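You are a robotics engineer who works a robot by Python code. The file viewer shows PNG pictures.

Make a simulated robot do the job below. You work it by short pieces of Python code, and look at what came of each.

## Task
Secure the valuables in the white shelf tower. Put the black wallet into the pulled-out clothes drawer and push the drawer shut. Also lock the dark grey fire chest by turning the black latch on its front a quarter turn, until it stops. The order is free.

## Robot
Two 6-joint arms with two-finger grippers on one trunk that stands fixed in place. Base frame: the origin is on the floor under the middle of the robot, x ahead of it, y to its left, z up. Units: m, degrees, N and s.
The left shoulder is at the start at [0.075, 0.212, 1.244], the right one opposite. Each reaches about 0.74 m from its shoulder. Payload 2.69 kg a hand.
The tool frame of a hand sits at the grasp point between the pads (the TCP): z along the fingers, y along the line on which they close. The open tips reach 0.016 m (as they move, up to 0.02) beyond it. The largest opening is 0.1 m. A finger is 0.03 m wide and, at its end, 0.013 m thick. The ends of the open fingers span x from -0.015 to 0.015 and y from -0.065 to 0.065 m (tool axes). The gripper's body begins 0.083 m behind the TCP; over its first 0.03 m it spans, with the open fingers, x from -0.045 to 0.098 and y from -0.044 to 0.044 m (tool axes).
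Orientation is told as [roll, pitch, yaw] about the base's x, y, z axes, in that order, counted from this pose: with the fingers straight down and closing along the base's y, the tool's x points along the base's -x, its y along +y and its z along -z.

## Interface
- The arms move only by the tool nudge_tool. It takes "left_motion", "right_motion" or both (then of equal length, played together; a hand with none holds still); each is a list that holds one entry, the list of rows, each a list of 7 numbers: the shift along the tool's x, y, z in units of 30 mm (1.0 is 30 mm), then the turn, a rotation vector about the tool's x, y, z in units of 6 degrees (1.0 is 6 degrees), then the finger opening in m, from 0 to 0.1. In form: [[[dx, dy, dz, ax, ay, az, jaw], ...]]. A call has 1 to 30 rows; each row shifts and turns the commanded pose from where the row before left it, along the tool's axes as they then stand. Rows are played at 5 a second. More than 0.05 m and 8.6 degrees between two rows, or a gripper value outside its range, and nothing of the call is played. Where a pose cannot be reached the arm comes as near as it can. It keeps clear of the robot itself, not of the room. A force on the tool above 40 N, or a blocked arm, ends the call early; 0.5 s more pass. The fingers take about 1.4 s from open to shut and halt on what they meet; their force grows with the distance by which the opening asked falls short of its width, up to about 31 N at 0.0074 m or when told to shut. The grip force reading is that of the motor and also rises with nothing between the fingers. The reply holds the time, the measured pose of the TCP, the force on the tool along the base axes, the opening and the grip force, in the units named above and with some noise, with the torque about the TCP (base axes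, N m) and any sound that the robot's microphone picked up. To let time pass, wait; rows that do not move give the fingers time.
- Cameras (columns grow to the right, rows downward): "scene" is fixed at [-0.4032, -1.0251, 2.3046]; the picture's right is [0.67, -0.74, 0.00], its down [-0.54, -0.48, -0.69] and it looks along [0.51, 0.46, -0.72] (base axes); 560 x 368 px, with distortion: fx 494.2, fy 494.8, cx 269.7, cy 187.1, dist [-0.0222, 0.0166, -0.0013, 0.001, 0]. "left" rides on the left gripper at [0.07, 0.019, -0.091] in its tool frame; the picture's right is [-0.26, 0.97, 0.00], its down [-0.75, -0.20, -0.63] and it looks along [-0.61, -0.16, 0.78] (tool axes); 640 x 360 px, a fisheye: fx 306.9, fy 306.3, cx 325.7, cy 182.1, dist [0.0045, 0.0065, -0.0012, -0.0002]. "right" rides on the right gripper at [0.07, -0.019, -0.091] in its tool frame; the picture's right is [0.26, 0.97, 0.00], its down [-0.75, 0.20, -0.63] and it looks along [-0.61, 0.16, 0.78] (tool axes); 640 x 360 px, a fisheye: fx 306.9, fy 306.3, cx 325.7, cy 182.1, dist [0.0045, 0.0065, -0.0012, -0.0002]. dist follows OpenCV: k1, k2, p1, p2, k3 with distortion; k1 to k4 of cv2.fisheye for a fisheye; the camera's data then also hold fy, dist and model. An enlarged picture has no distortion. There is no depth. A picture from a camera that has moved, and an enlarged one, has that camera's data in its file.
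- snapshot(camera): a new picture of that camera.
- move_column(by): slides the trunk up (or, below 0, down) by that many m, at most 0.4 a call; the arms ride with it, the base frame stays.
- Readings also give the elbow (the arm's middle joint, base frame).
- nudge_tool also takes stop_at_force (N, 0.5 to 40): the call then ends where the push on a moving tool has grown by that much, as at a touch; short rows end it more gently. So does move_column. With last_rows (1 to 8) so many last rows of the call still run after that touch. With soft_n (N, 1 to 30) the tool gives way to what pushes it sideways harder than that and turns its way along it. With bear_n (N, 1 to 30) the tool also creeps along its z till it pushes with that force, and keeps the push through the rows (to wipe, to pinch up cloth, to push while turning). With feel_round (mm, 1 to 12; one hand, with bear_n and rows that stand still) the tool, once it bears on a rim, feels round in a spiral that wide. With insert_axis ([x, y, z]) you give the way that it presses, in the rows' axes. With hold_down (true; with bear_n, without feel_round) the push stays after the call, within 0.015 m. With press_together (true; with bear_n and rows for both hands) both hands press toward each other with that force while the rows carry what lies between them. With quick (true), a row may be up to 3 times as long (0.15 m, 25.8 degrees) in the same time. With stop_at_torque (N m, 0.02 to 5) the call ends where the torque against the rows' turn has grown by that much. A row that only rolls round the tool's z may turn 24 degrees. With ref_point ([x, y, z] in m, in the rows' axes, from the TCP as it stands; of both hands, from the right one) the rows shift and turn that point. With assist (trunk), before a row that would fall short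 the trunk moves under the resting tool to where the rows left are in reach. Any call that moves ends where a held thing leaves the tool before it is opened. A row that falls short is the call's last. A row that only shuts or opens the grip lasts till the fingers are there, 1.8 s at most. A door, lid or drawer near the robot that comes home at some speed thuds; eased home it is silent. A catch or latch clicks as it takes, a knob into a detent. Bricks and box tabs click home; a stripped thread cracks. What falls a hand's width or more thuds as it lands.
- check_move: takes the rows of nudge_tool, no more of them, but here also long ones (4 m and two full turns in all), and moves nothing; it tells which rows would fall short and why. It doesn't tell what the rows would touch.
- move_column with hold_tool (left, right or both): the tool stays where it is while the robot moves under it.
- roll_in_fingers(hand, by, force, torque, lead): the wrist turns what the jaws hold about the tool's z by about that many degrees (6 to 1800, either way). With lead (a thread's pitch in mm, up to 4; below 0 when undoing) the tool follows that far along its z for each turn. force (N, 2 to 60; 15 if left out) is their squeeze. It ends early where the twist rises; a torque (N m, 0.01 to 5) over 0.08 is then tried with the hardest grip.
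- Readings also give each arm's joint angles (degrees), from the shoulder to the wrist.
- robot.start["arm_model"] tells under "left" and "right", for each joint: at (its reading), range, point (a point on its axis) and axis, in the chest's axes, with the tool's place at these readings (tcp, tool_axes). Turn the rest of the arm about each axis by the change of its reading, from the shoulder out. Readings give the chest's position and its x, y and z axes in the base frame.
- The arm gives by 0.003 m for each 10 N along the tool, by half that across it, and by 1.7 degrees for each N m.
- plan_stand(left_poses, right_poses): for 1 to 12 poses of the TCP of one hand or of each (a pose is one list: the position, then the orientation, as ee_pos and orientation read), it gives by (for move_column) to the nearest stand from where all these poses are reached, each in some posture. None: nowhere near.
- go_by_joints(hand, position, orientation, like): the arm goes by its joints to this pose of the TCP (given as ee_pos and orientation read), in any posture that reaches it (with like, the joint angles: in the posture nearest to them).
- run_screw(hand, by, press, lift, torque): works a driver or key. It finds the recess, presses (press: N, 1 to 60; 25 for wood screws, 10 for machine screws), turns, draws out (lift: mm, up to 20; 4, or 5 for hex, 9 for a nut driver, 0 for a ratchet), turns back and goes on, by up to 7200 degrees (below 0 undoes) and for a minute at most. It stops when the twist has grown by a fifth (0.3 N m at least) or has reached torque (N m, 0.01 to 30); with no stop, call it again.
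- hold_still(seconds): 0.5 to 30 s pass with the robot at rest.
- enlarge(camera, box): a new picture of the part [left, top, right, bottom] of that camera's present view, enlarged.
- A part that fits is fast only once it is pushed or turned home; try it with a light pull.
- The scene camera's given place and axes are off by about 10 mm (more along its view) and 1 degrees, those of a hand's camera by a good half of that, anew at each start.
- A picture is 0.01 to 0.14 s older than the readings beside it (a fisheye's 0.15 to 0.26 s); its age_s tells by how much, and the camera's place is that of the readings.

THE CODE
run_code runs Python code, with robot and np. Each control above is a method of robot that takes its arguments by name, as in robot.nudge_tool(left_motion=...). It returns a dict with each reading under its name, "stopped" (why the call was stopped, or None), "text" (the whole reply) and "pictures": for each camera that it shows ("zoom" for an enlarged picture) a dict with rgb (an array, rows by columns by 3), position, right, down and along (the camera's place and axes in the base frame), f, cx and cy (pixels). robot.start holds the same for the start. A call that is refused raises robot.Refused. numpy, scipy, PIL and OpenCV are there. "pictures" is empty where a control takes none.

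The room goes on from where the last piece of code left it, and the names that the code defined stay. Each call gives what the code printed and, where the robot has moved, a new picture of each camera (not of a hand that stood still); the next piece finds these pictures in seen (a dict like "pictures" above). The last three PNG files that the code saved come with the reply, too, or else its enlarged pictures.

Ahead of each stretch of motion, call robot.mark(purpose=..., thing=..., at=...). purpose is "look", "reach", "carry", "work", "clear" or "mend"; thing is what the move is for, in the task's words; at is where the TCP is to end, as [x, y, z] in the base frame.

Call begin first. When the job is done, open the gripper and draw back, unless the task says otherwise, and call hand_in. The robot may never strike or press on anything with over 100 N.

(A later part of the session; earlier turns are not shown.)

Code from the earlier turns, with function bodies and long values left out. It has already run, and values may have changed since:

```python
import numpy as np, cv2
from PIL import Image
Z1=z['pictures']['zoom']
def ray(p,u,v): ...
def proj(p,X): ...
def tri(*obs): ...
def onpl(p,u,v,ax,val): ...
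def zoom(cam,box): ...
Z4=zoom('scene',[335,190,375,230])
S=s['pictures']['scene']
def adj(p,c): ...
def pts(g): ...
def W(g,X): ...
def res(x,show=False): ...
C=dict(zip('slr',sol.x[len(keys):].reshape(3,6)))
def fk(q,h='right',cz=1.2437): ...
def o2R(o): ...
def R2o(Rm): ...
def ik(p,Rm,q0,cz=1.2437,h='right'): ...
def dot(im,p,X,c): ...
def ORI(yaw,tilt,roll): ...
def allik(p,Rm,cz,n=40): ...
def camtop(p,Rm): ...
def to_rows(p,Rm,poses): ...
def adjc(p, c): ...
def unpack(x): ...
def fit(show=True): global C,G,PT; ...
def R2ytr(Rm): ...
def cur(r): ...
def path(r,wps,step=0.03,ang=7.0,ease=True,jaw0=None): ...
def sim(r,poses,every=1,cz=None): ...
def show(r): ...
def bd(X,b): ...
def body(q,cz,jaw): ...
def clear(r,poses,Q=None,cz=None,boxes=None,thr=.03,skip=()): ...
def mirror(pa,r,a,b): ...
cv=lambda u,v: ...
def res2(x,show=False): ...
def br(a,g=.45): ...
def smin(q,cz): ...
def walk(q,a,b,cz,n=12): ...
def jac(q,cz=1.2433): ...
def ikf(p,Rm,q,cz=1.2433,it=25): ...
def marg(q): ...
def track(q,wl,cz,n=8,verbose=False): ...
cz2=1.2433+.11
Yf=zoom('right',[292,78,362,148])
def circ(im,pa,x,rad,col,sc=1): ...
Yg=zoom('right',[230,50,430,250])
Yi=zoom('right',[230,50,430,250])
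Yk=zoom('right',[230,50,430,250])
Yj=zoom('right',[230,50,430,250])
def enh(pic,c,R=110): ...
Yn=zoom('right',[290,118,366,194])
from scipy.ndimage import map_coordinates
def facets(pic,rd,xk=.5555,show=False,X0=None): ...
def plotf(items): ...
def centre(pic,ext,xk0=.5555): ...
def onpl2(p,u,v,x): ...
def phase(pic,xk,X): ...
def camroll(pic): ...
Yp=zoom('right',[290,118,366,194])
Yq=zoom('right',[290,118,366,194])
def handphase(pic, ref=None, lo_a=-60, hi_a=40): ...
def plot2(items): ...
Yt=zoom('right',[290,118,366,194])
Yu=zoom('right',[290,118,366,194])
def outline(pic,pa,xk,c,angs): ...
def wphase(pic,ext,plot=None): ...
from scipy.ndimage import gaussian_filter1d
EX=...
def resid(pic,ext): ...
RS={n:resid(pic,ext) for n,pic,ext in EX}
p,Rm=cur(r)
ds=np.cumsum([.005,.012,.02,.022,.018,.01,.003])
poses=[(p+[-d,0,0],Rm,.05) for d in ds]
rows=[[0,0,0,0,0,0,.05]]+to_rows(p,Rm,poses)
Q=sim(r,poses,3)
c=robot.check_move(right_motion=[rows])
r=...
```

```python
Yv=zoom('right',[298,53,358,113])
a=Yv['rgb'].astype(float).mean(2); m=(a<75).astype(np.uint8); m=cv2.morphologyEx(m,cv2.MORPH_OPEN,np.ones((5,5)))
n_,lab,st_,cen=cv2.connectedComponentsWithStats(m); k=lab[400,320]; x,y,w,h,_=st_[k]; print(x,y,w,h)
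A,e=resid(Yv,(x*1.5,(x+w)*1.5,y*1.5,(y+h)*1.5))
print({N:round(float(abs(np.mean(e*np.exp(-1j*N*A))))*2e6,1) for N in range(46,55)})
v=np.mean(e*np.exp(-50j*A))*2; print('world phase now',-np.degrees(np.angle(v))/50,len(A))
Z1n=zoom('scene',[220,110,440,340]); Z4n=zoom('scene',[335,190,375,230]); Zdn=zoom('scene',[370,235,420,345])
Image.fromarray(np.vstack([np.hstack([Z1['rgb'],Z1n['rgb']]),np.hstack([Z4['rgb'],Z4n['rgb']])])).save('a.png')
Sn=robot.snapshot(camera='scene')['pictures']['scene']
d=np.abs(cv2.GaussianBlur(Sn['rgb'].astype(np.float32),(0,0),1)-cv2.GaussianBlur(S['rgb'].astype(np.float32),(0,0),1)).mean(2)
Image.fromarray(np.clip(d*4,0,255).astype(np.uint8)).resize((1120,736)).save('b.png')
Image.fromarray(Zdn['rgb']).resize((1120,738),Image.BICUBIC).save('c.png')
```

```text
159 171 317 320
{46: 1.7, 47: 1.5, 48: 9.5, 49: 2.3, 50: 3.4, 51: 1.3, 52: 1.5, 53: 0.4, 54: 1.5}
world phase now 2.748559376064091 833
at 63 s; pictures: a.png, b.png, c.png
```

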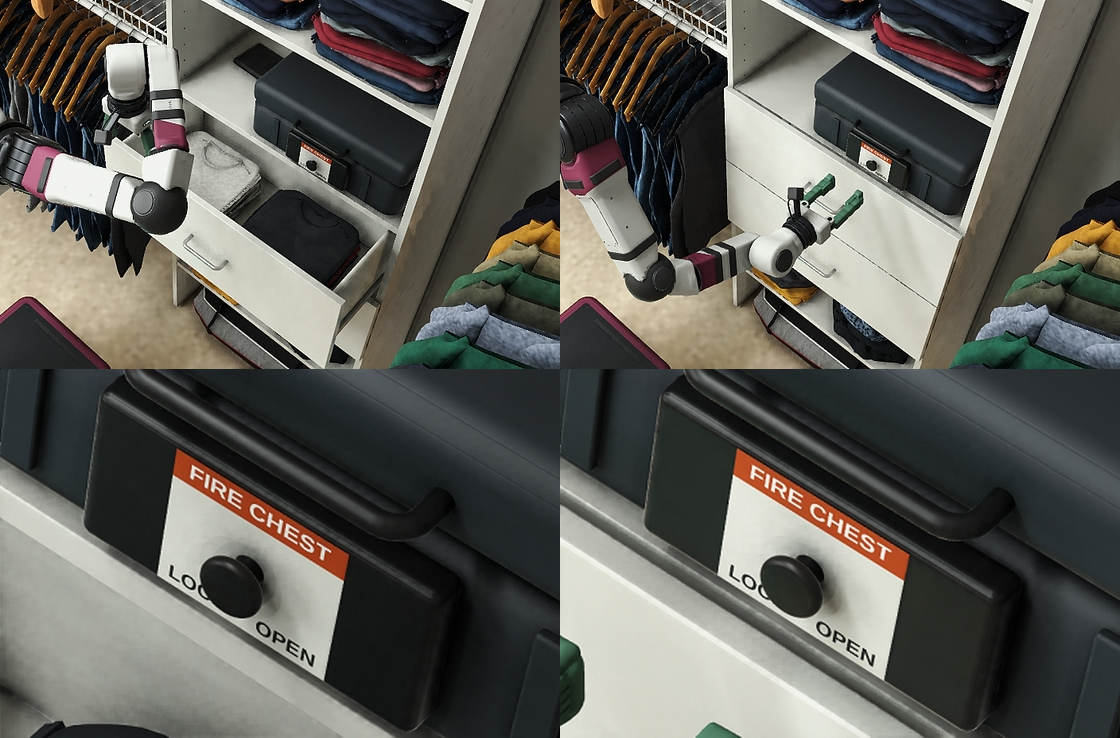

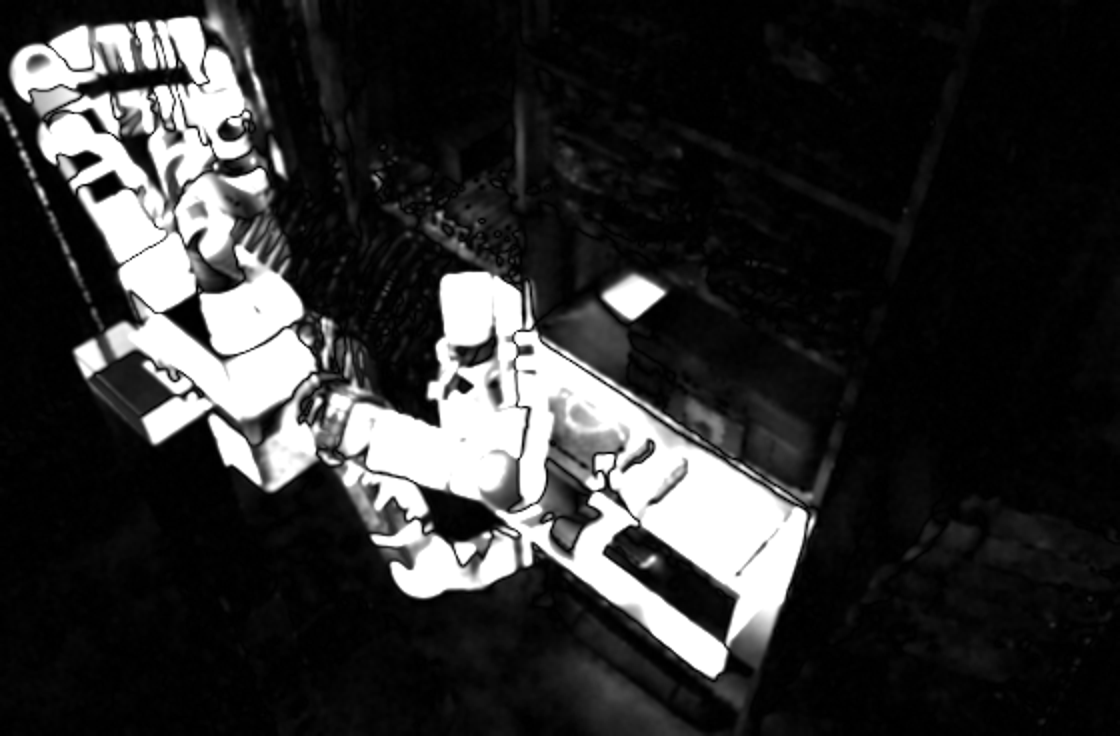

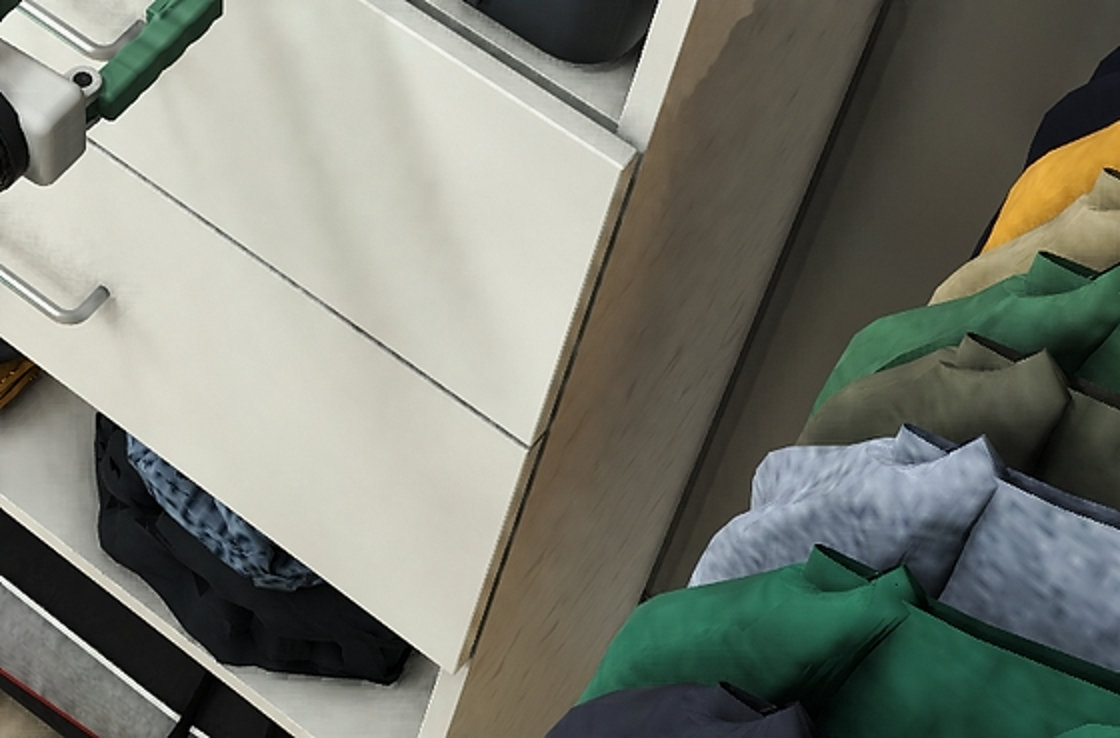

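```python
v=np.mean(e*np.exp(-48j*A))*2; print('phase now',round(-np.degrees(np.angle(v))/48,2))
for n in ('Yf',):
    A0,e0=RS[n]; v=np.mean(e0*np.exp(-48j*A0))*2; print('phase before',round(-np.degrees(np.angle(v))/48,2))
# how far the disc's outline moved in the hand's view between steps (px): it only moves when the fingers slip
def bottom(pic):
    a=pic['rgb'].astype(float).mean(2); out=[]
    for u in (200,250,380,420):
        col=a[470:600,u-2:u+3].mean(1); g=np.gradient(col); k=np.argmax(g); w=np.clip(g[k-3:k+4],0,None); out.append(470+(w*np.arange(k-3,k+4)).sum()/w.sum())
    return np.round(out,1)
for n,pic in (('Yn',Yn),('Yp',Yp),('Yq',Yq),('Yt',Yt),('Yu',Yu)): print(n,bottom(pic))
```

```text
phase now 0.11
phase before 0.85
Yn [547.7 563.1 563.5 551.7]
Yp [547.6 563.  563.3 551.6]
Yq [546.2 562.1 562.6 550.4]
Yt [550.9 566.5 565.6 553.9]
Yu [553.5 567.5 565.2 551.5]
at 63 s; pictures: none, as the robot has not moved
```

Request:
hand_in()

```text
Handed in.
```

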